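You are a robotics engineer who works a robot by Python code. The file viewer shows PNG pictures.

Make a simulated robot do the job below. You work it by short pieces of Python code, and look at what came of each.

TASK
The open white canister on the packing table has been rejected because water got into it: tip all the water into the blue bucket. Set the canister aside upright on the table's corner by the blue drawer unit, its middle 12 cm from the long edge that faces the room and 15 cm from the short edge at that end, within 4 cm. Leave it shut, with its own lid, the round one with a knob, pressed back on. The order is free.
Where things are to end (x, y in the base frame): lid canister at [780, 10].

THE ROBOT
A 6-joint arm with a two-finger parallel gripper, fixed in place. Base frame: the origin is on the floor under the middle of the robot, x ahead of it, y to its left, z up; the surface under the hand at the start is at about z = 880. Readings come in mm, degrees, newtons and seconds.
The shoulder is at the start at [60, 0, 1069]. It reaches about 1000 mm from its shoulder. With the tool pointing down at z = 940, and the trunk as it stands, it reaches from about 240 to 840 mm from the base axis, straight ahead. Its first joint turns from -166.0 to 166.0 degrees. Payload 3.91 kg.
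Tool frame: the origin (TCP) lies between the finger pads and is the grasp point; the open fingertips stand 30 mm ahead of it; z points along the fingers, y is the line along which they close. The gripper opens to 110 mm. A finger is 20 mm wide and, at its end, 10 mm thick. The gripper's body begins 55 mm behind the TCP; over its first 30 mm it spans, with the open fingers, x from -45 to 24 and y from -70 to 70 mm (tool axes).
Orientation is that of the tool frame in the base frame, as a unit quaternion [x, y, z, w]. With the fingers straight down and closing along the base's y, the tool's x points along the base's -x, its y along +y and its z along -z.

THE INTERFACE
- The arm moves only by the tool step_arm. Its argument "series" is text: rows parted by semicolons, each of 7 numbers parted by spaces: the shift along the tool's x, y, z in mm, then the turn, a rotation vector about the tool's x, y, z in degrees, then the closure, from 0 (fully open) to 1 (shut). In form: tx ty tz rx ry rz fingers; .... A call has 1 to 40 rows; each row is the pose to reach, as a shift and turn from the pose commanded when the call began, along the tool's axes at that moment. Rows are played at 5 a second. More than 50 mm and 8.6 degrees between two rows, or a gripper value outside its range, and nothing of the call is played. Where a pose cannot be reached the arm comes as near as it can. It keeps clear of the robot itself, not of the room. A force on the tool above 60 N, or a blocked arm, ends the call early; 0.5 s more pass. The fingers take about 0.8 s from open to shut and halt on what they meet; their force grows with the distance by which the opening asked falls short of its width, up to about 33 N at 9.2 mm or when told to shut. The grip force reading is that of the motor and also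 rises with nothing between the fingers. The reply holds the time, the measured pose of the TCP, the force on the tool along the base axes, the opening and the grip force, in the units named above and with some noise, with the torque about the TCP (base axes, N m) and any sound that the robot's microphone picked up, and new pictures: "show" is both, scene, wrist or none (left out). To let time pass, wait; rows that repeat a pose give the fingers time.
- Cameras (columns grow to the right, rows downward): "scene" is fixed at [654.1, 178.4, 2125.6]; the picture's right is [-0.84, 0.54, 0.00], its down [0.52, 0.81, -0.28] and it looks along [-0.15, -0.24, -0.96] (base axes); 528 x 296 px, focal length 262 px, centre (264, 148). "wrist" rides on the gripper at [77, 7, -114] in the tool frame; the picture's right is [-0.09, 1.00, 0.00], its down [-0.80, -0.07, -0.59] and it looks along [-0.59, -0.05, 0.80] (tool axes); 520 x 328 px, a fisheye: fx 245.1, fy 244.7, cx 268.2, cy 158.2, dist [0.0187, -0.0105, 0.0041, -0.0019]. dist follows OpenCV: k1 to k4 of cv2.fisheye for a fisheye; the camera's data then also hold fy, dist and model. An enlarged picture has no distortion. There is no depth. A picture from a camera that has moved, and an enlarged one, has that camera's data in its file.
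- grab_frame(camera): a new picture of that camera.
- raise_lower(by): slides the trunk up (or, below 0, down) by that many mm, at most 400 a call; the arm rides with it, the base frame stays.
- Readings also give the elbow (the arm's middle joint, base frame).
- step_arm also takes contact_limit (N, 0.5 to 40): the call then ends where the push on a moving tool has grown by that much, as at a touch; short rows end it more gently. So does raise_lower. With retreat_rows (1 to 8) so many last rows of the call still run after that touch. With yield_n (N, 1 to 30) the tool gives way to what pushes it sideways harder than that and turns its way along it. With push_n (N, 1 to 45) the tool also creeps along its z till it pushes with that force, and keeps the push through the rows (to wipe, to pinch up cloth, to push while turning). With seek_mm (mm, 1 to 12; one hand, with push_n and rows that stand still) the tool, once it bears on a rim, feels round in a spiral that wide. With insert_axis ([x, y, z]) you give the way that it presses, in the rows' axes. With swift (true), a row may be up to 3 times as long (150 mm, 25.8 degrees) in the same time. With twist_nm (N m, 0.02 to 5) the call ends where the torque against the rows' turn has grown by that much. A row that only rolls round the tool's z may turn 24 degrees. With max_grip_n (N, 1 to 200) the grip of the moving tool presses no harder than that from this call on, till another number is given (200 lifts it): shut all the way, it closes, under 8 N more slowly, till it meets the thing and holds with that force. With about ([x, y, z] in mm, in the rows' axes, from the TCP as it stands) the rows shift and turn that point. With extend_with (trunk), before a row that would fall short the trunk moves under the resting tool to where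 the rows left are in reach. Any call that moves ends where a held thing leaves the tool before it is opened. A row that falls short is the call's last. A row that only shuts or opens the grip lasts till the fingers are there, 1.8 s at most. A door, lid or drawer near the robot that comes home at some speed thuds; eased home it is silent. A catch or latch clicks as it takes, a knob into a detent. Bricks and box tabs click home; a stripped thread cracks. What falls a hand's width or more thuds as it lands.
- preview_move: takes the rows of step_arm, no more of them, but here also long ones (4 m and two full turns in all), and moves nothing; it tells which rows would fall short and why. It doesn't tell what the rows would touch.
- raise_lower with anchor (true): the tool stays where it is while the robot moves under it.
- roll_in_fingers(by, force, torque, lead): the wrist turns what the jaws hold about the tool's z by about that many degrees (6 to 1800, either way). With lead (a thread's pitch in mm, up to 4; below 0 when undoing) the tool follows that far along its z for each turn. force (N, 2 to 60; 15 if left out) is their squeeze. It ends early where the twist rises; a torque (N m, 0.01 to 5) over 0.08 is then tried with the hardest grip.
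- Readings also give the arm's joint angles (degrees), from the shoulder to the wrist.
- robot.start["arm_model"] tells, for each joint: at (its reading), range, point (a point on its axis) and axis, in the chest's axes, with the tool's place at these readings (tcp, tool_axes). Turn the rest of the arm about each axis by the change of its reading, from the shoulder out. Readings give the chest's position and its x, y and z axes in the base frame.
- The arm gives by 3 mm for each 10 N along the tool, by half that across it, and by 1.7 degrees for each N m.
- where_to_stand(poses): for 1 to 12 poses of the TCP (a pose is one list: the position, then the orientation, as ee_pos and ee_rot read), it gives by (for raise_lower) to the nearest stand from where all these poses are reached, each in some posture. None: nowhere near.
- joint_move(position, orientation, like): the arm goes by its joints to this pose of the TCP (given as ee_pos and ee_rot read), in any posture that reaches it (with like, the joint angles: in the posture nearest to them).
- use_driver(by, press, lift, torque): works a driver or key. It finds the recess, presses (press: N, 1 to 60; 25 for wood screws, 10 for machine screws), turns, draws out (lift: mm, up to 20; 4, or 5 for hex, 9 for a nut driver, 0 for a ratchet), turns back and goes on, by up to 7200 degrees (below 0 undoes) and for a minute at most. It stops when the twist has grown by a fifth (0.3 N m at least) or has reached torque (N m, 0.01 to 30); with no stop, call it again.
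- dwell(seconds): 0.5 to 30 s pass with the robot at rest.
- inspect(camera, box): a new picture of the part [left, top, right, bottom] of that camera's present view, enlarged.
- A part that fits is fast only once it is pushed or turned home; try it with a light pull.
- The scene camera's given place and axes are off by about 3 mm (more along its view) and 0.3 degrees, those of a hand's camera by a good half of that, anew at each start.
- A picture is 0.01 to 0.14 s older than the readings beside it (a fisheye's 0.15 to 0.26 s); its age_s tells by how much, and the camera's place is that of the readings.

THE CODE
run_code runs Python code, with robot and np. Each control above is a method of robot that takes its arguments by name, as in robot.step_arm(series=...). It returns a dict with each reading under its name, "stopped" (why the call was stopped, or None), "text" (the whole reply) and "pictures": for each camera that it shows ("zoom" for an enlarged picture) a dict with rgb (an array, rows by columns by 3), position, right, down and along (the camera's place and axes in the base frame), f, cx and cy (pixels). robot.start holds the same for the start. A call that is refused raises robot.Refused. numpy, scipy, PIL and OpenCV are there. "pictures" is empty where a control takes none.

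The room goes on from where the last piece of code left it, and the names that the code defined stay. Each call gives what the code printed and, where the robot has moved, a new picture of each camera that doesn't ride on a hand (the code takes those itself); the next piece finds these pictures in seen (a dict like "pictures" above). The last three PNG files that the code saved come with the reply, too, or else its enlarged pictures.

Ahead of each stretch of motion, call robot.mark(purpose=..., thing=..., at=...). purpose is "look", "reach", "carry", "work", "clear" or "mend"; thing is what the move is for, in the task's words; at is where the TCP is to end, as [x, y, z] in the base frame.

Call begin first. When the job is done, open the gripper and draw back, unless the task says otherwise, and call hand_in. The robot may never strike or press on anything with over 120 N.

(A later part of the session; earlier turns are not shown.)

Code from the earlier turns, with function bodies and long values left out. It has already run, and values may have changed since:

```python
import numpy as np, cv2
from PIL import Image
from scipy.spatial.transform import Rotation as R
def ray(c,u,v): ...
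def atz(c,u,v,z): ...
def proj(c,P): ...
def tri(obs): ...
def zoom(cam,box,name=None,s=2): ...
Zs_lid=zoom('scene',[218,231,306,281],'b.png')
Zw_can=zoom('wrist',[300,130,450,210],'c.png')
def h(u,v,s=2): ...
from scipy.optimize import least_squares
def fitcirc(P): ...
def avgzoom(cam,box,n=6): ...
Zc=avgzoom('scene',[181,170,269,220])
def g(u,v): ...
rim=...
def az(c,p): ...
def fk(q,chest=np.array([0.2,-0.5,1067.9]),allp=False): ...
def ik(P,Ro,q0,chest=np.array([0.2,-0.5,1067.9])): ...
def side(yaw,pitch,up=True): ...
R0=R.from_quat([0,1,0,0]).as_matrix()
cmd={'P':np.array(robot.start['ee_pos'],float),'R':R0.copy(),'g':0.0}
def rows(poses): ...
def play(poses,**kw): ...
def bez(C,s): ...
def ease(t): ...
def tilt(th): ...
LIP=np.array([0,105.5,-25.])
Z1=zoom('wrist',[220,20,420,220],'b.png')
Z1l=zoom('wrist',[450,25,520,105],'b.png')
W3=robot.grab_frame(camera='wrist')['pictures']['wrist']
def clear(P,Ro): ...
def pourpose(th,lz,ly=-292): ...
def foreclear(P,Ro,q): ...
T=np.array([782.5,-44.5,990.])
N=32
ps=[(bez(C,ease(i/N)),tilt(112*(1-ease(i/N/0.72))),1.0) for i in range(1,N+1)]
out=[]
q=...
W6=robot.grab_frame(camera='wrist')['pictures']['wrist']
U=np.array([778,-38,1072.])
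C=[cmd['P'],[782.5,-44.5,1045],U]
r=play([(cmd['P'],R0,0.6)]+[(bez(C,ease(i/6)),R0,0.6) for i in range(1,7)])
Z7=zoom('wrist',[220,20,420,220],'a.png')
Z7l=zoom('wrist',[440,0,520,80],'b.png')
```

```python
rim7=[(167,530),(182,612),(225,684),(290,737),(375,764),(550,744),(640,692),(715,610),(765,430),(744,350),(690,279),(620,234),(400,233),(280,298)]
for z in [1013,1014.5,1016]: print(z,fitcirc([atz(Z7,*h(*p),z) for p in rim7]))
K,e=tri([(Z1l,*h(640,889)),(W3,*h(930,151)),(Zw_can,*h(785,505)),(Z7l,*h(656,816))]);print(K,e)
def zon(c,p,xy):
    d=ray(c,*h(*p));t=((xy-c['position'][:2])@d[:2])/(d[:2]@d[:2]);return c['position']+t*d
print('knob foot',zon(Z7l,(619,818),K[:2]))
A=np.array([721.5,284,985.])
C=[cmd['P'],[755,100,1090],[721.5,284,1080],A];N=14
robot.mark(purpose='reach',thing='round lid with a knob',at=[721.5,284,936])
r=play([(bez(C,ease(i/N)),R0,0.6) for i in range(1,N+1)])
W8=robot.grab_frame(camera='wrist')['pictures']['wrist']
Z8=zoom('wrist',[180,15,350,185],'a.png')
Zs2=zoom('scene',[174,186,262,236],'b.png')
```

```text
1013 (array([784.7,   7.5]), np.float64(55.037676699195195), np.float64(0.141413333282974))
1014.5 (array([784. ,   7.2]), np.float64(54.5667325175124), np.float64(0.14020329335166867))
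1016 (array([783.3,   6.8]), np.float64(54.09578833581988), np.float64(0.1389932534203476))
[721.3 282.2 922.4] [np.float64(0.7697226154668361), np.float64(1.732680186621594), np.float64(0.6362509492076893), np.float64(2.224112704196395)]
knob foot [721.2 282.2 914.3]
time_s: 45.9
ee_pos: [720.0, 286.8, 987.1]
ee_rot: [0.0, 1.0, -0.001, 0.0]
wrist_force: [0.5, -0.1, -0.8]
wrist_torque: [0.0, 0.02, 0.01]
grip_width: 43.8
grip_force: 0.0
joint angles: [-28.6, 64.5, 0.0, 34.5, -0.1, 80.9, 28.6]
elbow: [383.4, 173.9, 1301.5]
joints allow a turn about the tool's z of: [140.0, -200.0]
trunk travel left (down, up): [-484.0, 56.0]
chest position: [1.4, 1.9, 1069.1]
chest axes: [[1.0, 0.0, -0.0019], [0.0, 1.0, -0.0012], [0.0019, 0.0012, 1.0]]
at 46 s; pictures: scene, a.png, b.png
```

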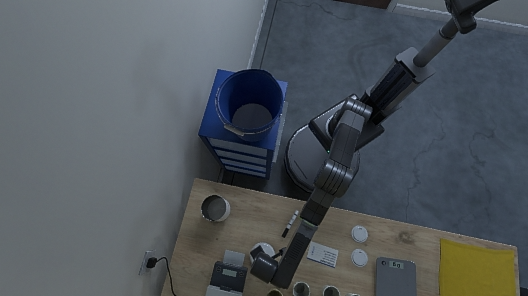

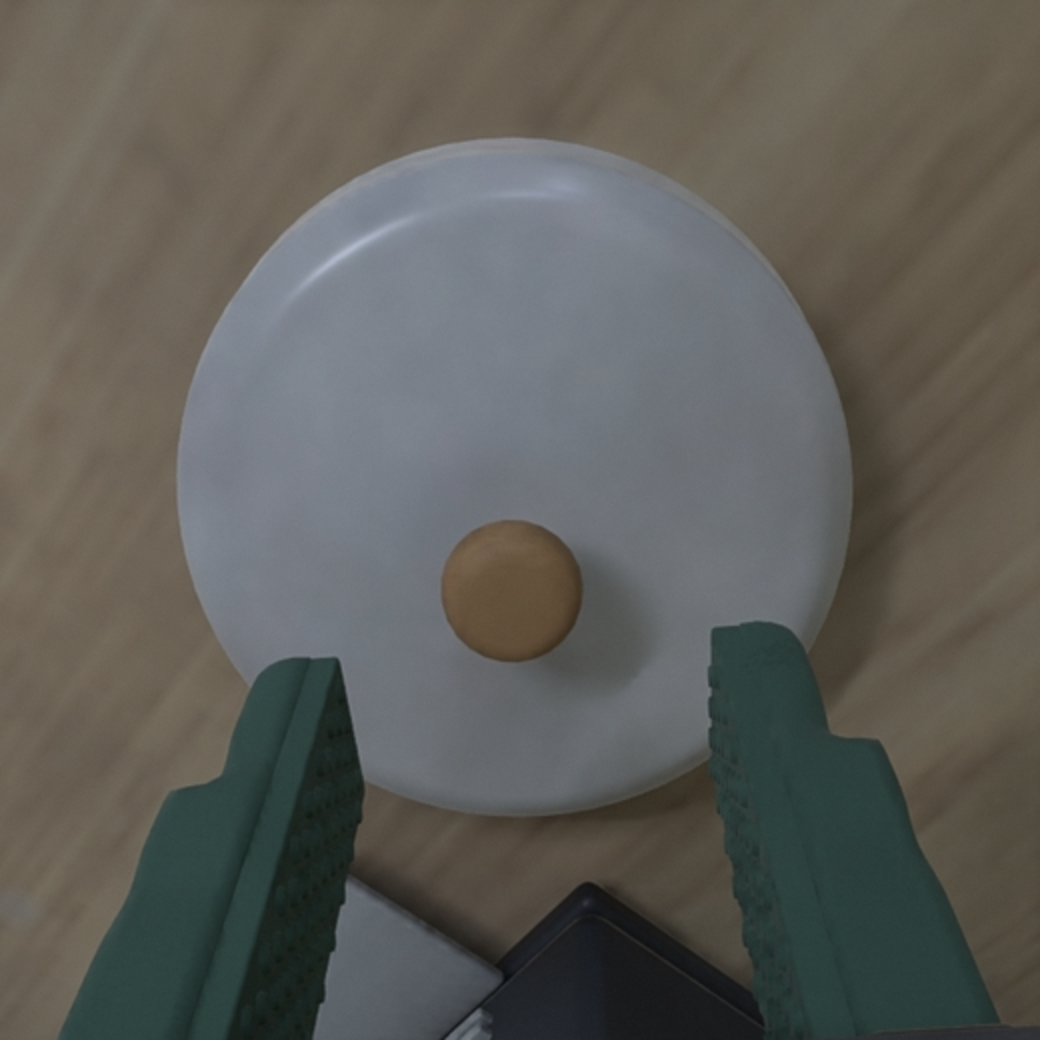

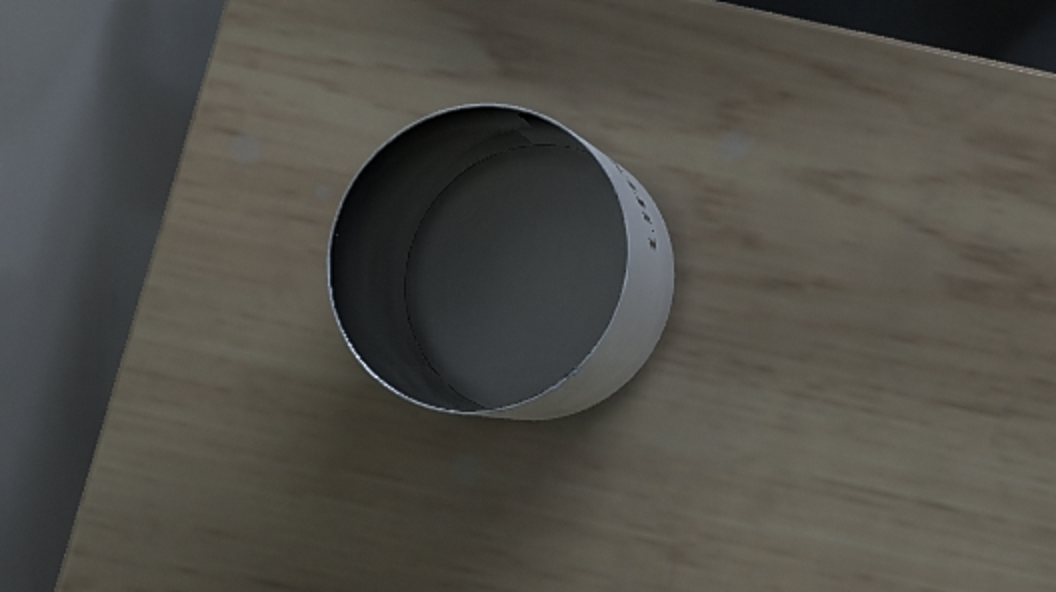

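```python
Z8b=zoom('wrist',[180,15,350,185],'a.png')
print(Z8['position'],Z8b['position'],cv2.phaseCorrelate(Z8['rgb'][50:300,80:440,0].astype(np.float32),Z8b['rgb'][50:300,80:440,0].astype(np.float32)))
print('knob',tri([(Z1l,*h(640,889)),(W3,*h(930,151)),(Zw_can,*h(785,505)),(Z8,*h(512,590))]))
kn=[(441,590),(512,519),(583,590),(512,662)]
for z in [916,920,924]: print('knob',z,fitcirc([atz(Z8,*h(*p),z) for p in kn]))
near=[(178,470),(215,325),(300,217),(400,158),(510,138),(630,160),(730,222),(810,325)]
far=[(192,585),(240,675),(380,788),(510,816),(620,801),(700,765),(825,625)]
for z in [878,881,884]: print('near',z,fitcirc([atz(Z8,*h(*p),z) for p in near]))
for z in [888,892,896,900]: print('far',z,fitcirc([atz(Z8,*h(*p),z) for p in far]))
print('tips',atz(Z8,*h(339,658),957.1),atz(Z8,*h(712,629),957.1),atz(Z8,*h(364,783),957.1))
rim2=[(327,265),(345,190),(405,126),(485,102),(565,126),(612,180),(630,250),(610,330),(550,392),(465,414),(395,394),(345,340)]
c2=fitcirc([atz(Zs2,*h(*p),1014.5) for p in rim2]);c1=fitcirc([atz(Zc,*g(*p),1014.5) for p in rim]);print(c1,c2,c2[0]-c1[0])
def dl(a,b,c):
    a=atz(Zs2,*h(*a),880)[:2];b=atz(Zs2,*h(*b),880)[:2];d=(b-a)/np.linalg.norm(b-a);v=c-a;return abs(d[0]*v[1]-d[1]*v[0])
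print('from long, short edge',dl((716,0),(1055,73),c2[0]),dl((226,0),(55,591),c2[0]))
print('foot',zon(Z1l,(610,888),np.array([721,283.])))
```

```text
[ 643.9  293.2 1100.2] [ 643.9  293.2 1100.2] ((-0.02381308191519338, -0.013507484105488743), 0.9123934041341146)
knob (array([721.3, 282. , 921.4]), [np.float64(0.4063013413299922), np.float64(1.3594012437628455), np.float64(0.5864941297834608), np.float64(0.8287049498896193)])
knob 916 (array([723.2, 281.5]), np.float64(11.303301892745328), np.float64(0.37574305985614476))
knob 920 (array([721.5, 281.7]), np.float64(11.057844739829214), np.float64(0.3675836014444929))
knob 924 (array([719.8, 282. ]), np.float64(10.81238758689469), np.float64(0.3594241430328595))
near 878 (array([725.8, 280.9]), np.float64(59.03696252735877), np.float64(0.28021185968222084))
near 881 (array([724.7, 281.1]), np.float64(58.23988382537136), np.float64(0.2764286212526825))
near 884 (array([723.6, 281.2]), np.float64(57.44280512338066), np.float64(0.2726453828231199))
far 888 (array([724.7, 281.4]), np.float64(57.96654720635365), np.float64(0.08248069094965979))
far 892 (array([723.2, 281.6]), np.float64(56.87386959643214), np.float64(0.08092591826447543))
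far 896 (array([721.7, 281.9]), np.float64(55.78119198651407), np.float64(0.07937114557927162))
far 900 (array([720.1, 282.1]), np.float64(54.68851437658144), np.float64(0.07781637289409249))
tips [712.1 261.9 957.1] [712.3 307.9 957.1] [730.3 261.9 957.1]
(array([728.8, -20.3]), np.float64(53.373575675119994), np.float64(0.38193310497090577)) (array([790.4,   5.9]), np.float64(53.13492299134078), np.float64(0.23281266594502875)) [61.5 26.2]
from long, short edge 120.21496861359844 151.58087465244236
foot [722.2 282.7 909.8]
at 46 s; pictures: a.png
```

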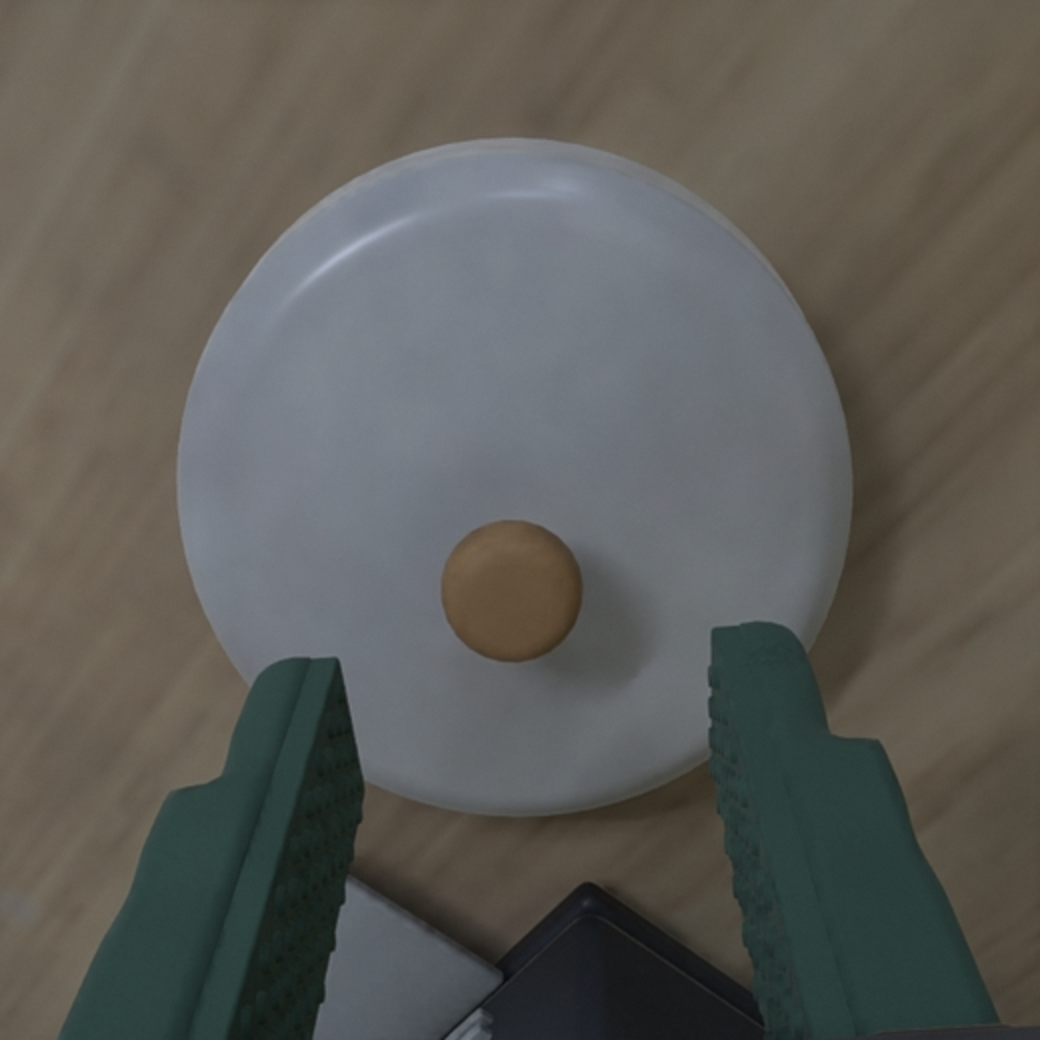

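```python
GL=np.array([721.3,282,939.5])
robot.mark(purpose='reach',thing='round lid with a knob',at=GL.tolist())
C=[cmd['P'],[721.3,282,965],GL]
r=play([(bez(C,ease(i/6)),R0,0.6+0.1*ease(i/6)) for i in range(1,7)],contact_limit=4)
Z9=zoom('wrist',[180,40,350,210],'a.png')
zt=r['ee_pos'][2]-30
```

```text
time_s: 48.4
ee_pos: [720.5, 283.3, 941.1]
ee_rot: [0.0, 1.0, 0.0, 0.0]
wrist_force: [-0.5, -0.4, 0.0]
wrist_torque: [-0.01, -0.01, 0.0]
grip_width: 32.5
grip_force: 0.0
joint angles: [-28.3, 67.1, 0.0, 36.7, 0.0, 76.2, 28.3]
elbow: [388.8, 180.4, 1279.5]
joints allow a turn about the tool's z of: [140.0, -200.0]
trunk travel left (down, up): [-484.0, 56.0]
chest position: [1.4, 1.9, 1069.1]
chest axes: [[1.0, 0.0, -0.0019], [0.0, 1.0, -0.0012], [0.0019, 0.0012, 1.0]]
at 48 s; pictures: scene, a.png
```

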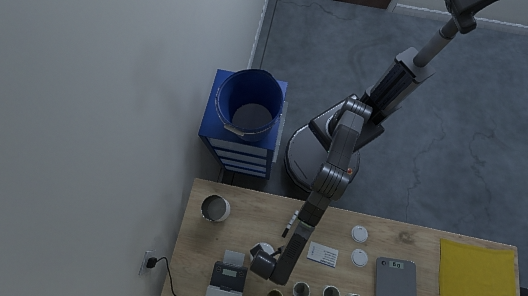

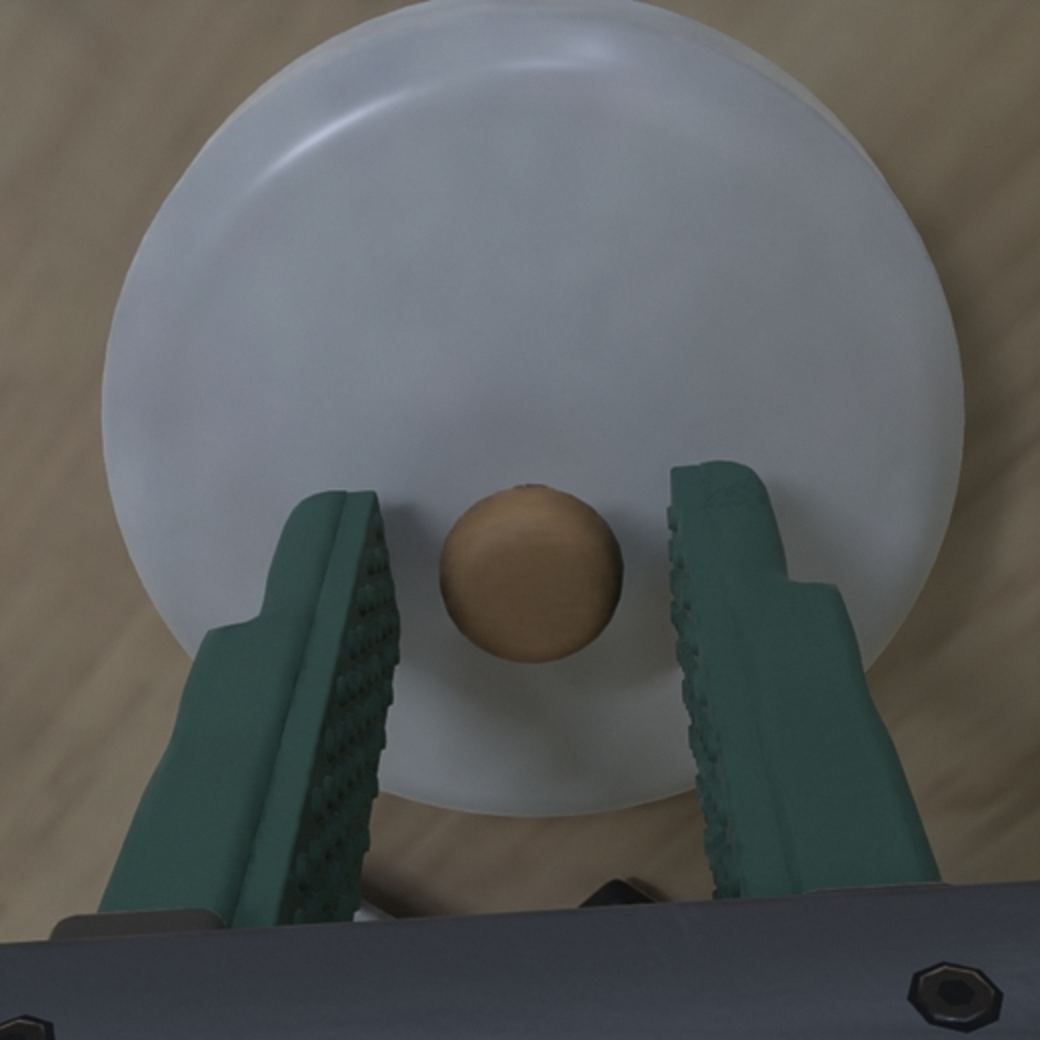

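```python
print(tri([(Z8,*h(512,590)),(Z9,*h(531.5,574))]))
kn9=[(439,574),(531,486),(624,574),(531,663)]
for z in [916,918,920,922]: print(z,fitcirc([atz(Z9,*h(*p),z) for p in kn9]))
print('tips',atz(Z9,*h(375,491),zt),atz(Z9,*h(671,468),zt),atz(Z9,*h(400,615),zt))
far9=[(125,550),(185,652),(385,793),(540,817),(690,792),(870,665),(935,545)]
for z in [892,894,896,898]: print('far',z,fitcirc([atz(Z9,*h(*p),z) for p in far9]),fitcirc([atz(Z8,*h(*p),z) for p in far]))
print([atz(Z9,*h(530,484),z) for z in (904,907,910)])
```

```text
(array([720.5, 282.1, 921.1]), [np.float64(0.26952867500756406), np.float64(0.26952867500750644)])
916 (array([724., 282.]), np.float64(11.553156696997776), np.float64(0.5095300665778181))
918 (array([722.9, 282.2]), np.float64(11.38632410931057), np.float64(0.5021722316813471))
920 (array([721.7, 282.3]), np.float64(11.219491521615346), np.float64(0.4948143967849569))
922 (array([720.6, 282.4]), np.float64(11.052658933967697), np.float64(0.4874565618885208))
tips [713.4 264.4 911.1] [713.5 299.4 911.1] [730.6 264.8 911.1]
far 892 (array([725. , 281.6]), np.float64(56.37803144603808), np.float64(0.2271301305673448)) (array([723.2, 281.6]), np.float64(56.87386959643214), np.float64(0.08092591826447543))
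far 894 (array([724. , 281.7]), np.float64(55.68414798209552), np.float64(0.22433468280653537)) (array([722.4, 281.7]), np.float64(56.32753079147321), np.float64(0.08014853192187124))
far 896 (array([723. , 281.8]), np.float64(54.9902645181379), np.float64(0.22153923504569792)) (array([721.7, 281.9]), np.float64(55.78119198651407), np.float64(0.07937114557927162))
far 898 (array([722., 282.]), np.float64(54.296381054186625), np.float64(0.21874378728485544)) (array([720.9, 282. ]), np.float64(55.23485318155392), np.float64(0.07859375923667407))
[array([717.5, 282.4, 904. ]), array([716. , 282.5, 907. ]), array([714.6, 282.7, 910. ])]
at 48 s; pictures: none, as the robot has not moved
```

```python
r=play([(GL,R0,1.0)])
if 15<r['grip_width']<27:
    H=np.array([782.3,8.0,1089.])
    robot.mark(purpose='carry',thing='round lid with a knob',at=[782.3,8.0,1070])
    C=[GL,[721.3,282,1090],[750,170,1135],[782.3,8,1135],H];N=18
    ps=[(bez(C,ease(i/N)),R0,1.0) for i in range(1,N+1)]
    print([(round(np.linalg.norm(p[0][:2]-H[:2])),round(p[0][2]-61.5-1015)) for p in ps])
    r=play(ps)
    W10=robot.grab_frame(camera='wrist')['pictures']['wrist']
    zoom('scene',[174,186,262,236],'b.png')
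    Z10=zoom('wrist',[165,5,365,205],'a.png')
```

```text
time_s: 49.3
ee_pos: [720.0, 283.2, 940.9]
ee_rot: [0.0, 1.0, -0.001, 0.0]
wrist_force: [-0.3, 0.0, 0.6]
mean force: [0.15, -0.03, 0.12]
wrist_torque: [-0.05, 0.04, -0.01]
grip_width: 19.3
grip_force: 33.0
joint angles: [-28.4, 67.1, 0.0, 36.7, -0.1, 76.2, 28.3]
elbow: [388.8, 180.4, 1281.2]
joints allow a turn about the tool's z of: [140.0, -200.0]
trunk travel left (down, up): [-484.0, 56.0]
chest position: [1.5, 1.9, 1069.1]
chest axes: [[1.0, 0.0, -0.0019], [0.0, 1.0, -0.0012], [0.0019, 0.0012, 1.0]]
[(281, -132), (280, -117), (277, -96), (270, -71), (258, -44), (239, -20), (214, 2), (184, 20), (150, 32), (115, 40), (81, 43), (52, 41), (30, 37), (14, 31), (5, 25), (1, 18), (0, 14), (0, 12)]
time_s: 51.7
ee_pos: [763.4, 102.7, 1120.9]
ee_rot: [-0.002, 1.0, 0.0, -0.001]
wrist_force: [0.3, 0.3, 0.0]
wrist_torque: [0.02, -0.02, -0.01]
grip_width: 0.2
grip_force: 25.6
joint angles: [-13.5, 58.7, 0.0, 24.5, 0.1, 96.8, 13.4]
elbow: [395.0, 78.2, 1335.0]
joints allow a turn about the tool's z of: [150.0, -180.0]
trunk travel left (down, up): [-484.0, 56.0]
chest position: [2.3, 0.5, 1068.8]
chest axes: [[1.0, 0.0001, -0.0022], [-0.0001, 1.0, 0.0], [0.0022, 0.0, 1.0]]
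heard: thud
stopped in row 11: the held thing left the tool; the commanded pose is now the measured one
at 52 s; pictures: scene, b.png, a.png
```

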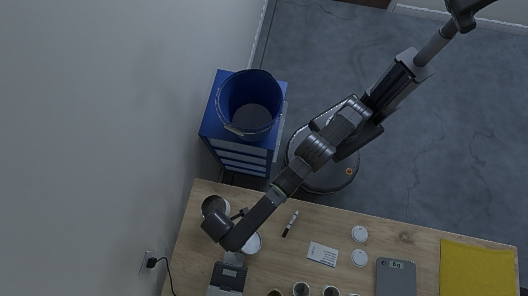

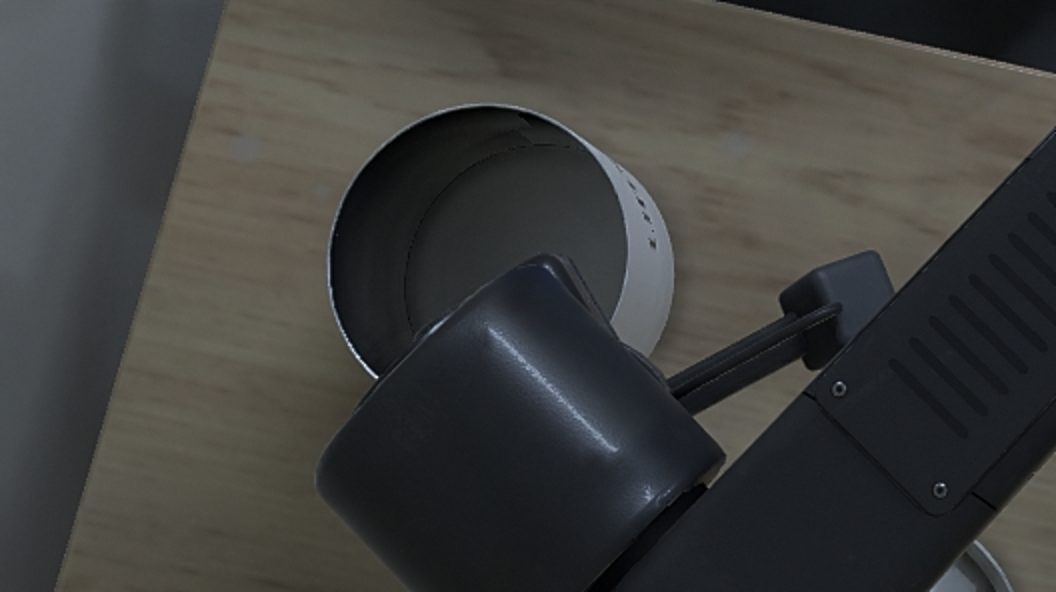

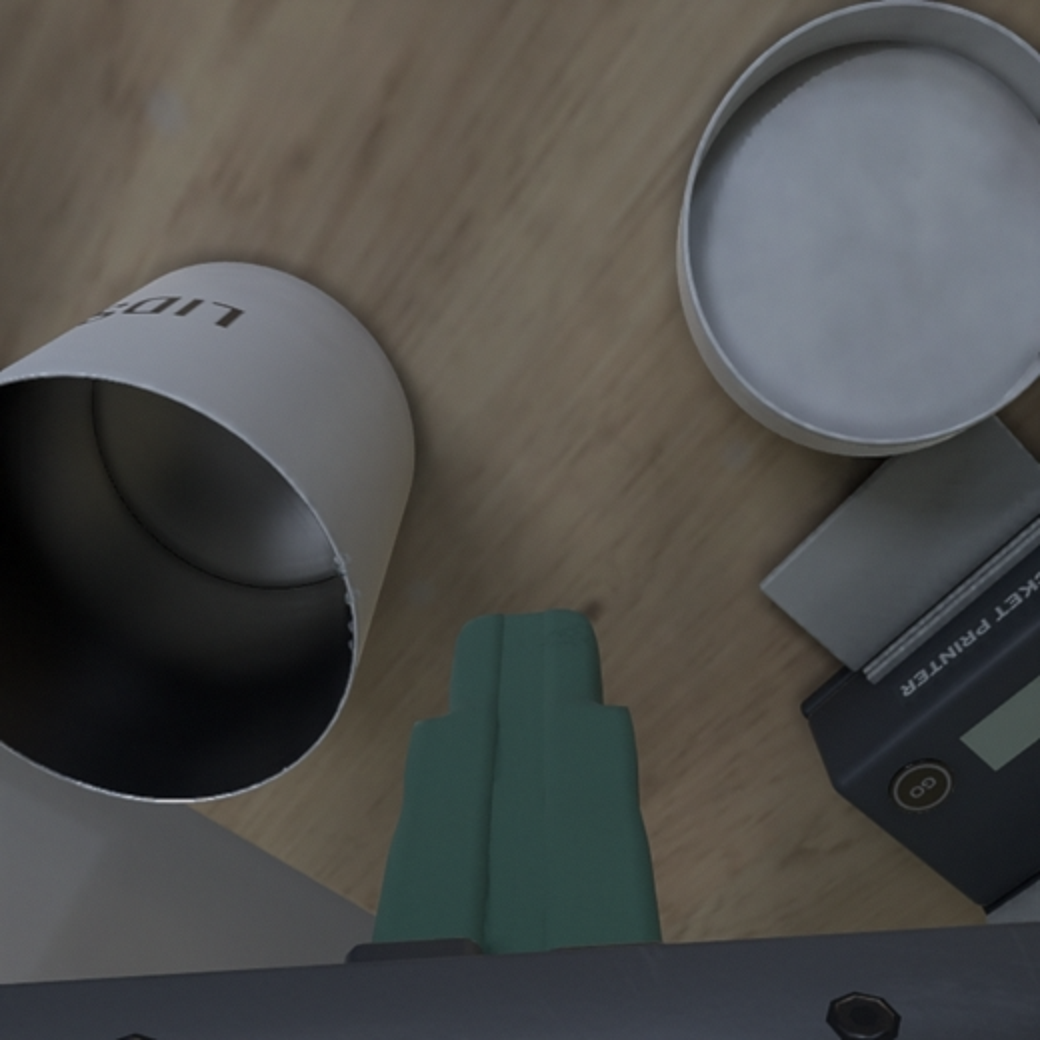

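```python
W11=robot.grab_frame(camera='wrist')['pictures']['wrist']
Image.fromarray(W11['rgb']).resize((1040,656),Image.LANCZOS).save('a.png')
Z11=zoom('wrist',[290,0,400,110],'b.png')
Zs11=zoom('scene',[206,218,294,268],'c.png')
print(Z11['position'])
```

```text
[ 686.2  109.3 1234.5]
at 52 s; pictures: a.png, b.png, c.png
```

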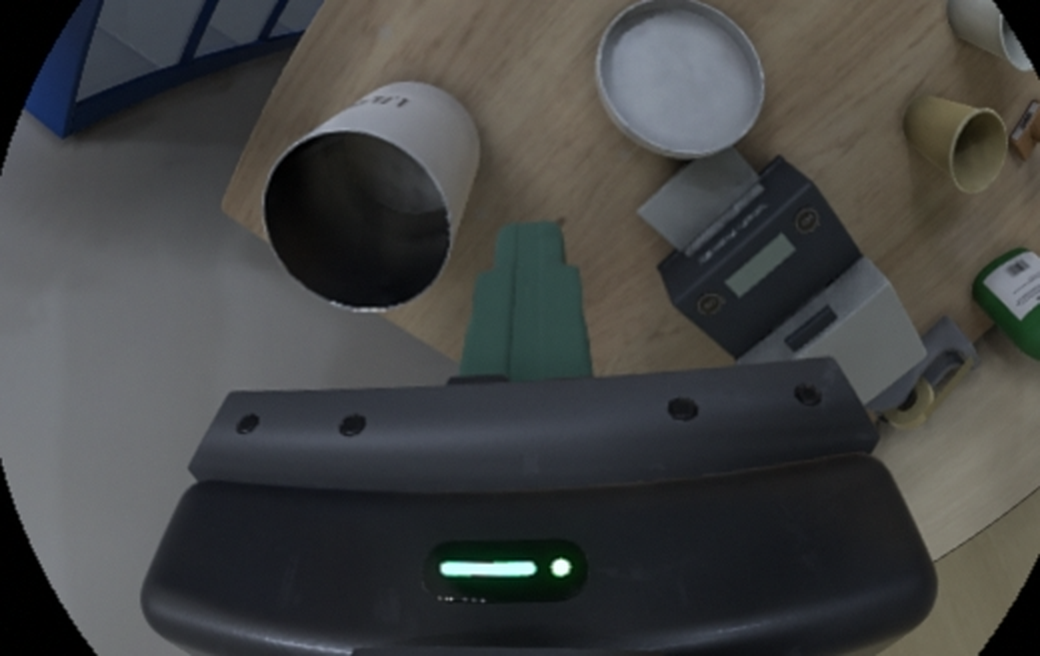

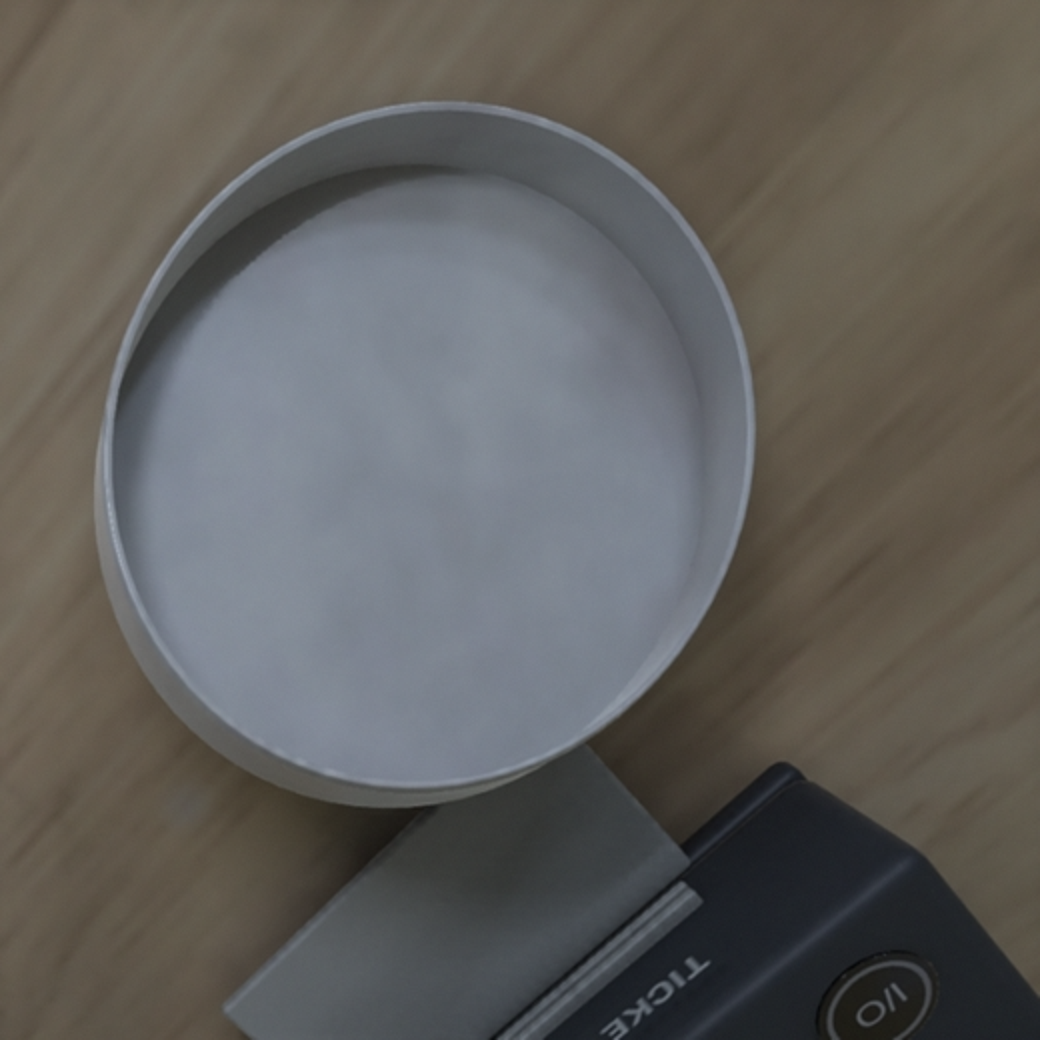

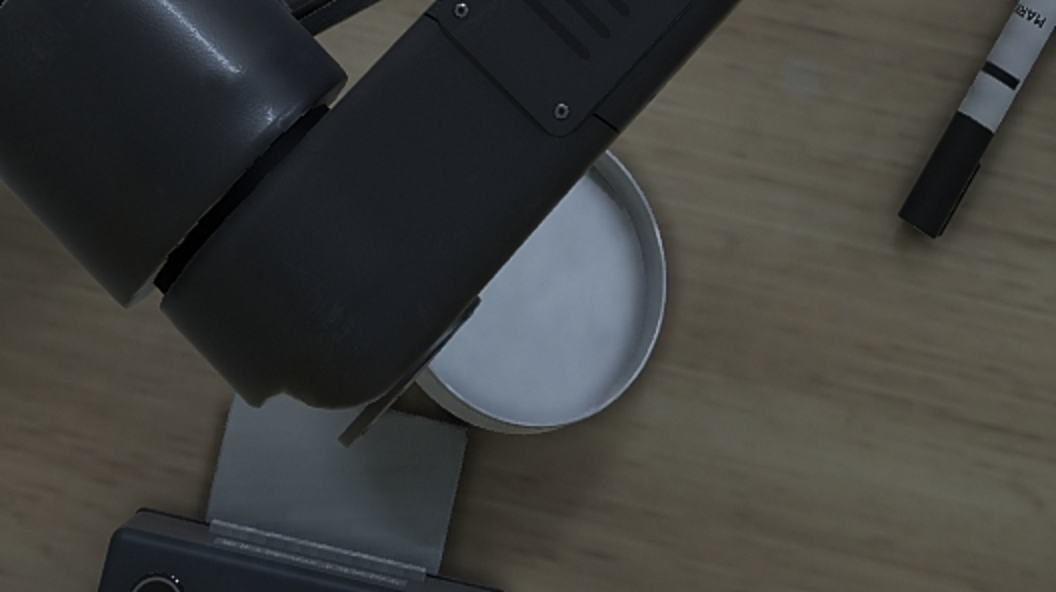

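```python
lr=[(440,101),(540,116),(640,172),(715,262),(755,410),(738,545),(680,655),(590,738),(420,789),(300,769),(200,704),(125,590),(103,470),(125,335),(190,223),(300,135)]
lin=[(420,165),(520,182),(600,228),(670,315),(700,420),(300,186),(220,234),(150,322)]
ls=[(608,150),(648,205),(667,280),(650,355),(600,412),(530,429),(470,410),(430,372)]
def onpl(c,uv,P,n,off=np.zeros(3)):
    d=ray(c,*uv);o=c['position']+off;return o+d*((P-o)@n)/(d@n)
def nrm(a,b): n=np.array([a,b,1.]);return n/np.linalg.norm(n)
SOFF=np.array([-8,1.,0])
for rad in [55.5,56.5,57.5]:
    def f(x):
        n=nrm(*x[3:5]);P=x[:3];Q=P-n*x[5]
        return [np.linalg.norm(onpl(Z11,h(*p),P,n)-P)-rad for p in lr]+[np.linalg.norm(onpl(Z11,h(*p),Q,n)-Q)-rad+1.7 for p in lin]+[0.3*(np.linalg.norm(onpl(Zs11,h(*p),P,n,SOFF)-P)-rad) for p in ls]
    s=least_squares(f,[735,200,925,-.4,0,15]);n=nrm(*s.x[3:5])
    print(rad,s.x[:3],s.x[5],'tilt',np.degrees(np.arccos(n[2])),'low side az',np.degrees(np.arctan2(n[1],n[0])),np.round(s.fun,1))
print(fitcirc([atz(Zs_lid,*h(*p),880) for p in [(385,297),(682,297),(533,460),(638,411),(428,411)]]))
```

```text
55.5 [732.1 199.3 922.3] 13.782995346747676 tilt 29.72489336107215 low side az 176.96347771468928 [-0.1 -0.1 -0.1  0.1 -0.1  0.1  0.1  0.1 -0.1  0.2  0.2  0.1 -0.3 -0.2 -0.2 -0.1 -0.4  0.   0.2  0.2 -0.5  0.2  0.4 -0.2  0.4  0.3  0.4  0.2  0.
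 -0.3 -0.5 -0.9]
56.5 [732.7 200.7 917.3] 13.926372176108378 tilt 30.179090734537866 low side az 177.04781135599717 [-0.1  0.  -0.   0.1 -0.2 -0.   0.   0.1 -0.   0.3  0.2  0.  -0.5 -0.4 -0.4 -0.1 -0.3  0.1  0.3  0.2 -0.6  0.2  0.3 -0.4  0.5  0.2  0.1 -0.4 -0.6
 -0.9 -1.  -1.2]
57.5 [733.3 202.1 912.3] 14.077733526981532 tilt 30.605976992013193 low side az 177.1361238002179 [-0.1  0.1  0.1  0.1 -0.3 -0.1 -0.   0.1  0.   0.3  0.2 -0.1 -0.6 -0.7 -0.6 -0.2 -0.2  0.2  0.4  0.2 -0.7  0.2  0.2 -0.5  0.5  0.1 -0.2 -0.9 -1.2
 -1.5 -1.4 -1.5]
(array([730. , 283.2]), np.float64(55.29509455486152), np.float64(0.23640395916467485))
at 52 s; pictures: none, as the robot has not moved
```

```python
def frame(z,y):
    z=np.array(z,float);z/=np.linalg.norm(z);y=np.array(y,float);y-=z*(y@z);y/=np.linalg.norm(y);return np.c_[np.cross(y,z),y,z]
def nvec(t,az): t,az=np.radians([t,az]);return np.array([np.sin(t)*np.cos(az),np.sin(t)*np.sin(az),np.cos(t)])
def rint(Ra,Rb,s): return Ra@R.from_rotvec(R.from_matrix(Ra.T@Rb).as_rotvec()*s).as_matrix()
print('table spot',tri([(Z1,*h(762,637)),(Z10,*h(593,608))]),tri([(Z1,*h(960,488)),(Z10,*h(738,457)),(Z7,*h(921,357))]))
Lc=np.array([732.1-1,199.3+1.7,922.3]);Ln=nvec(29.7,177)
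R1=frame(-Ln,[np.cos(np.radians(87)),np.sin(np.radians(87)),0])
pinch=Lc+R1[:,1]*54.3
A=pinch+Ln*52
C=[cmd['P'],[730,215,1080],pinch+Ln*95,A];N=12
Rs=cmd['R'].copy()
ps=[(bez(C,ease(i/N)),rint(Rs,R1,ease(i/N)),1-0.27*ease(i/N*1.5)) for i in range(1,N+1)]
robot.mark(purpose='mend',thing='round lid with a knob, fallen upside down',at=(pinch+Ln*18).tolist())
r=play(ps)
Zs12=zoom('scene',[206,218,294,268],'b.png')
Z12=zoom('wrist',[90,10,300,220],'a.png')
```

```text
table spot (array([855.7, 115.2, 877.5]), [np.float64(0.5852112860438382), np.float64(0.5852112860438703)]) (array([802.3, 167.2, 881.2]), [np.float64(1.0150827036351273), np.float64(0.25239454566422354), np.float64(1.133881160372185)])
time_s: 54.8
ee_pos: [708.8, 256.0, 969.0]
ee_rot: [0.029, 0.966, -0.005, 0.256]
wrist_force: [0.2, -0.6, -0.4]
wrist_torque: [-0.01, 0.0, 0.01]
grip_width: 28.0
grip_force: 0.0
joint angles: [-30.9, 53.2, 0.0, 71.3, -29.8, 33.6, 56.2]
elbow: [329.1, 161.3, 1368.0]
joints allow a turn about the tool's z of: [110.0, -230.0]
trunk travel left (down, up): [-484.0, 56.0]
chest position: [2.4, 0.9, 1067.3]
chest axes: [[1.0, 0.0, -0.0015], [0.0, 1.0, -0.0011], [0.0015, 0.0011, 1.0]]
at 55 s; pictures: scene, b.png, a.png
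```

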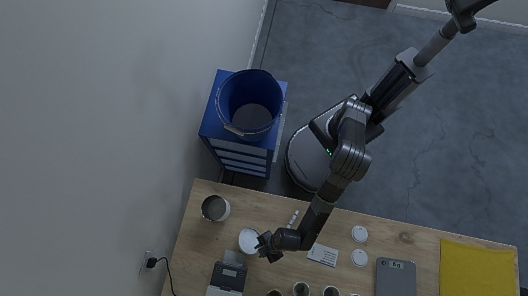

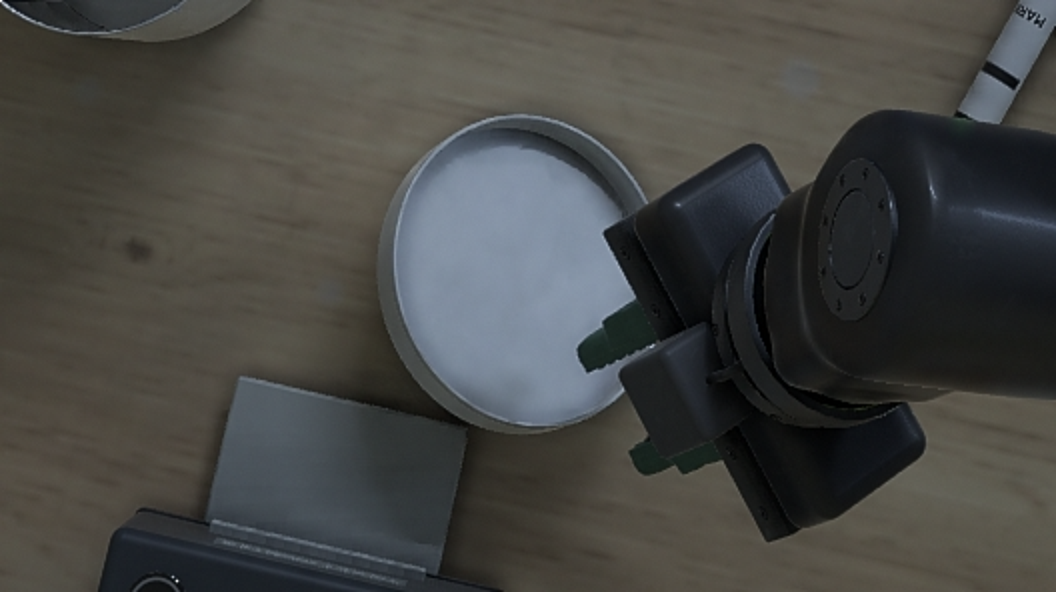

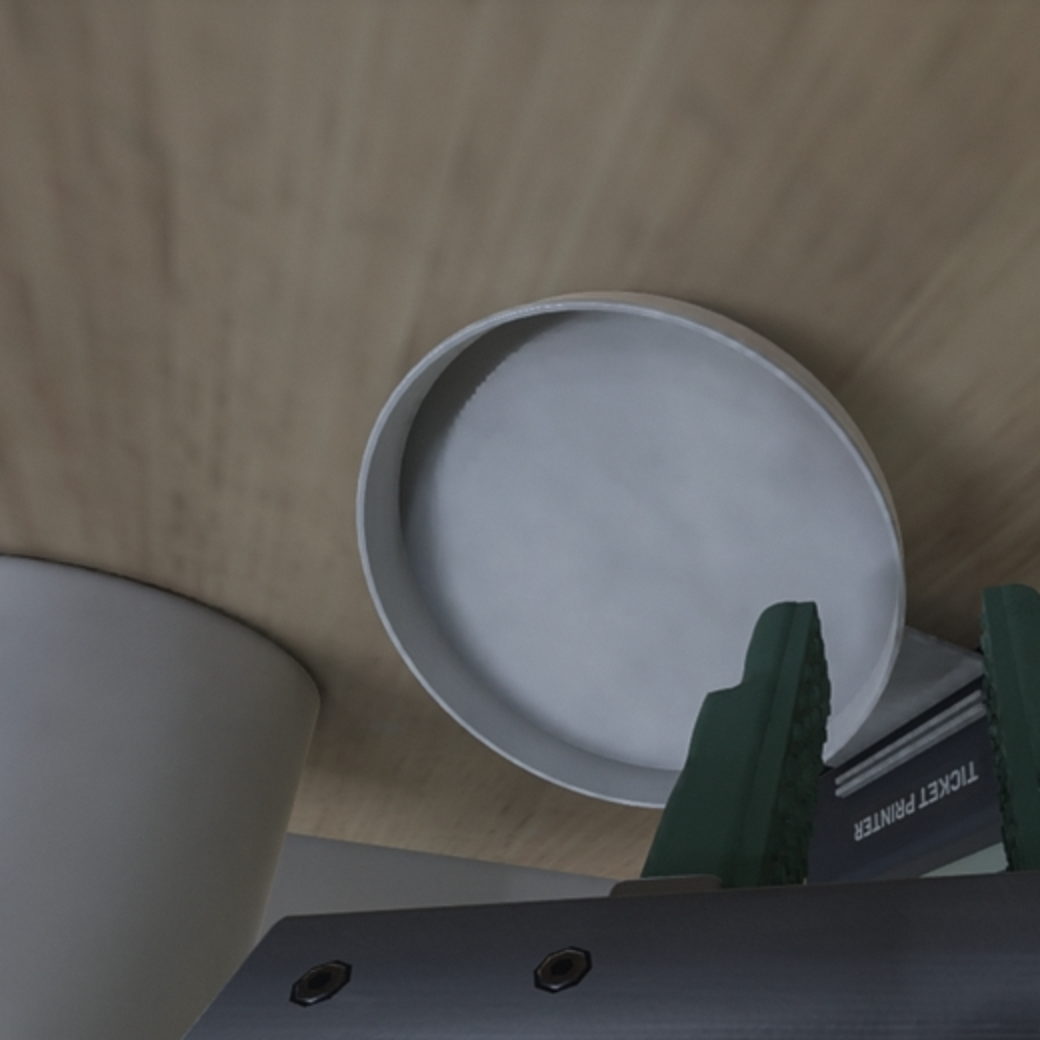

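```python
def fitlid(c,pts,x0,rad=55.5,inner=None,off=np.zeros(3)):
    def f(x):
        n=nrm(*x[3:5]);P=x[:3]
        o=[np.linalg.norm(onpl(c,h(*p),P,n,off)-P)-rad for p in pts]
        if inner: Q=P-n*x[5];o+=[np.linalg.norm(onpl(c,h(*p),Q,n,off)-Q)-rad+1.7 for p in inner]
        return o
    s=least_squares(f,x0);n=nrm(*s.x[3:5])
    print(s.x[:3],s.x[5:],'tilt %.1f az %.1f'%(np.degrees(np.arccos(n[2])),np.degrees(np.arctan2(n[1],n[0]))),'rms %.2f'%np.std(s.fun));return s.x[:3],n
l12=[(356,510),(370,435),(410,370),(480,320),(600,301),(700,323),(800,386),(865,467),(906,610),(880,700),(830,760),(660,808),(560,787),(470,733),(400,655),(365,580)]
i12=[(400,490),(410,420),(445,365),(410,560),(450,643),(520,715),(600,758),(670,769)]
P12,n12=fitlid(Z12,l12,[731,200,922,-.57,0,14],inner=i12)
P12b,n12b=fitlid(Z12,l12,[731,200,922,-.57,0])
Rm=R.from_quat(r['ee_rot']).as_matrix();Pm=np.array(r['ee_pos'])
print(Rm.T@(P12-Pm),Rm.T@n12*57.3, Rm.T@(P12b-Pm),Rm.T@n12b*57.3)
print([Rm.T@(onpl(Z12,h(*p),Pm+30*Rm[:,2],Rm[:,2])-Pm) for p in [(816,602),(983,589),(831,690)]])
```

```text
[729.9 198.5 922. ] [14.1] tilt 31.5 az 176.6 rms 0.30
[730.1 198.6 921.9] [] tilt 31.4 az 176.0 rms 0.18
[  1.9 -56.4  52.7] [  1.8   0.3 -57.3] [  1.7 -56.3  52.9] [  1.7   0.6 -57.3]
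[array([  8.8, -15.9,  30. ]), array([ 8.7, 14.2, 30. ]), array([ -9.8, -15.9,  30. ])]
at 55 s; pictures: none, as the robot has not moved
```

```python
Rc=cmd['R'].copy();P0=cmd['P'].copy()
R2=frame(Rc@np.array([-1.4,-0.3,57.3]),Rc[:,1]);G2=P0+Rc@np.array([2.0,-1.2,35.0])
robot.mark(purpose='mend',thing='round lid with a knob, fallen upside down',at=G2.tolist())
ps=[(bez([P0,G2],ease(i/5)),rint(Rc,R2,ease(i/5)),0.73+0.12*ease(i/5)) for i in range(1,6)]+[(G2,R2,1.0)]
r=play(ps,max_grip_n=16,contact_limit=6)
Z13=zoom('wrist',[80,20,300,240],'a.png')
```

```text
time_s: 58.2
ee_pos: [722.8, 256.1, 936.3]
ee_rot: [0.027, 0.963, -0.011, 0.268]
wrist_force: [-1.1, 1.1, 2.9]
wrist_torque: [-0.05, -0.02, -0.03]
grip_width: 1.6
grip_force: 17.1
joint angles: [-30.1, 57.3, 0.0, 70.3, -34.8, 30.5, 60.3]
elbow: [349.7, 170.1, 1342.5]
joints allow a turn about the tool's z of: [110.0, -230.0]
trunk travel left (down, up): [-484.0, 56.0]
chest position: [2.3, 1.0, 1067.3]
chest axes: [[1.0, 0.0, -0.0014], [0.0, 1.0, -0.0011], [0.0014, 0.0011, 1.0]]
at 58 s; pictures: scene, a.png
```

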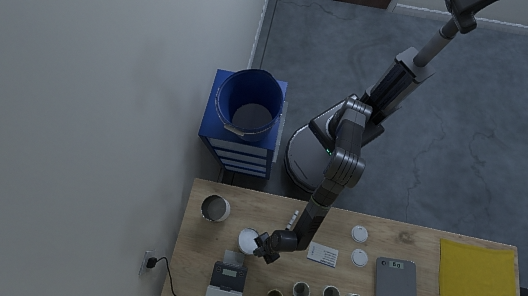

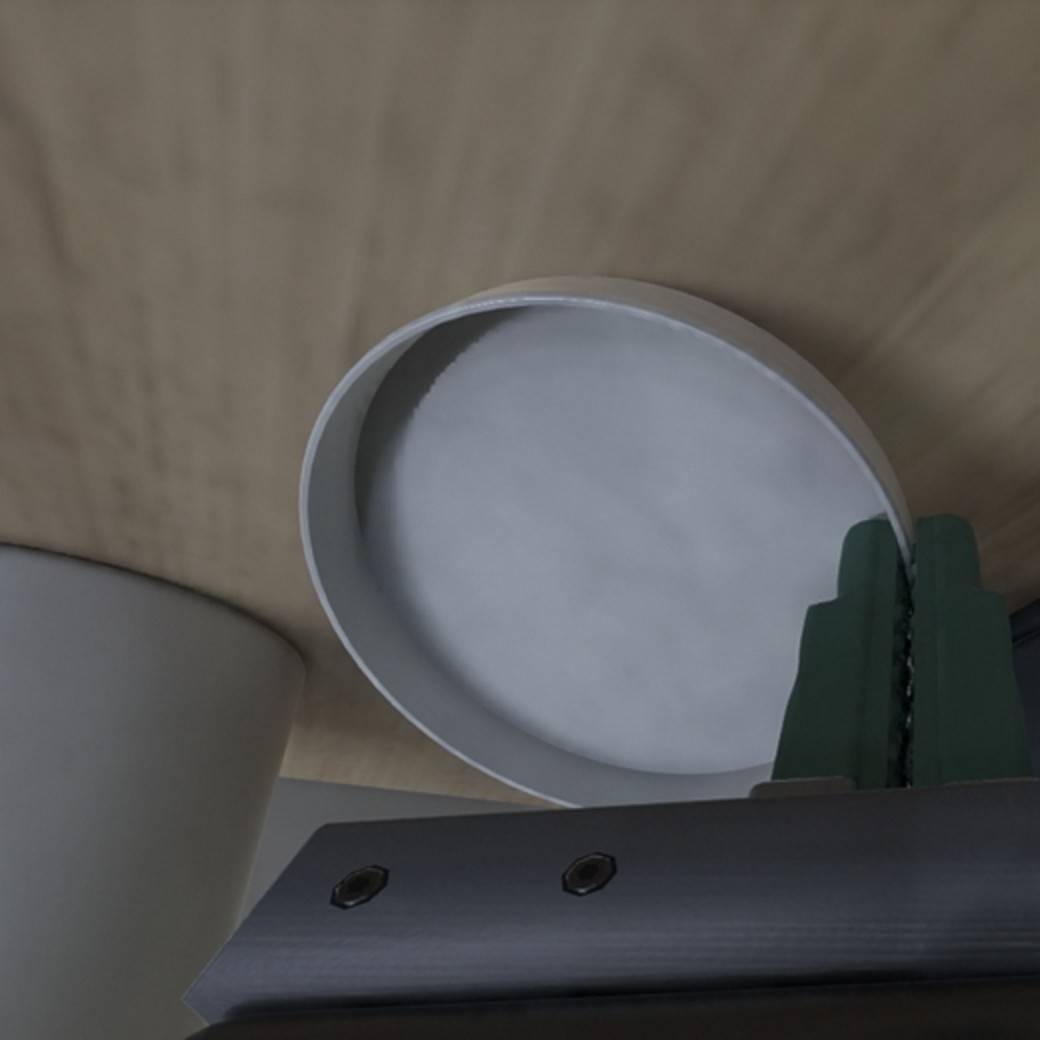

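```python
l13=[(299,510),(315,425),(360,360),(440,311),(550,295),(680,321),(790,385),(865,462),(570,808),(470,761),(390,697),(330,610)]
P13,n13=fitlid(Z13,l13,[731,200,922,-.57,0])
Rm=R.from_quat(r['ee_rot']).as_matrix();Pm=np.array(r['ee_pos'])
Lt=Rm.T@(P13-Pm);nt=Rm.T@n13;print(Lt,nt*57.3)
R3=frame(-nvec(31,10),[np.cos(np.radians(100)),np.sin(np.radians(100)),0])
L0=G2+R2@Lt;L1=np.array([680,150,L0[2]+9]);print(L0)
N=16;C=[L0,L0+[-5,0,28],L1+[15,15,14],L1]
ps=[]
for i in range(1,N+1):
    Ro=rint(R2,R3,ease((i-2)/(N-2)));ps.append((bez(C,ease(i/N))-Ro@Lt,Ro,1.0))
print(ik(ps[-1][0],R3,[-20,55,0,40,0,100,20]))
pv=robot.preview_move(series=rows(ps))['text'];print(pv)
if 'every row' in pv:
    robot.mark(purpose='mend',thing='round lid with a knob, fallen upside down',at=(ps[-1][0]-[0,0,9]).tolist())
    r=play(ps)
    Z14=zoom('wrist',[80,20,300,240],'a.png')
```

```text
[728.7 198.5 923.6] [] tilt 31.0 az 180.0 rms 0.16
[ -1.1 -57.1  15.9] [ -0.2  -2.  -57.3]
[729.8 197.  923.3]
(array([-22.3,  75.2,   0. ,  22.2,   6.9, 112.9,  13.2]), np.float64(1.6430375653072355e-13))
every row is in reach
time_s: 61.9
ee_pos: [677.5, 207.5, 946.2]
ee_rot: [-0.081, 0.961, -0.02, -0.265]
wrist_force: [1.2, -0.1, -0.2]
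wrist_torque: [0.05, 0.02, -0.01]
grip_width: 1.6
grip_force: 17.4
joint angles: [-22.2, 74.4, 0.0, 23.6, 7.1, 111.8, 13.4]
elbow: [430.2, 148.8, 1233.4]
joints allow a turn about the tool's z of: [150.0, -180.0]
trunk travel left (down, up): [-484.0, 56.0]
chest position: [2.8, 1.3, 1067.7]
chest axes: [[1.0, 0.0, -0.0022], [0.0, 1.0, -0.001], [0.0022, 0.001, 1.0]]
at 62 s; pictures: scene, a.png
```

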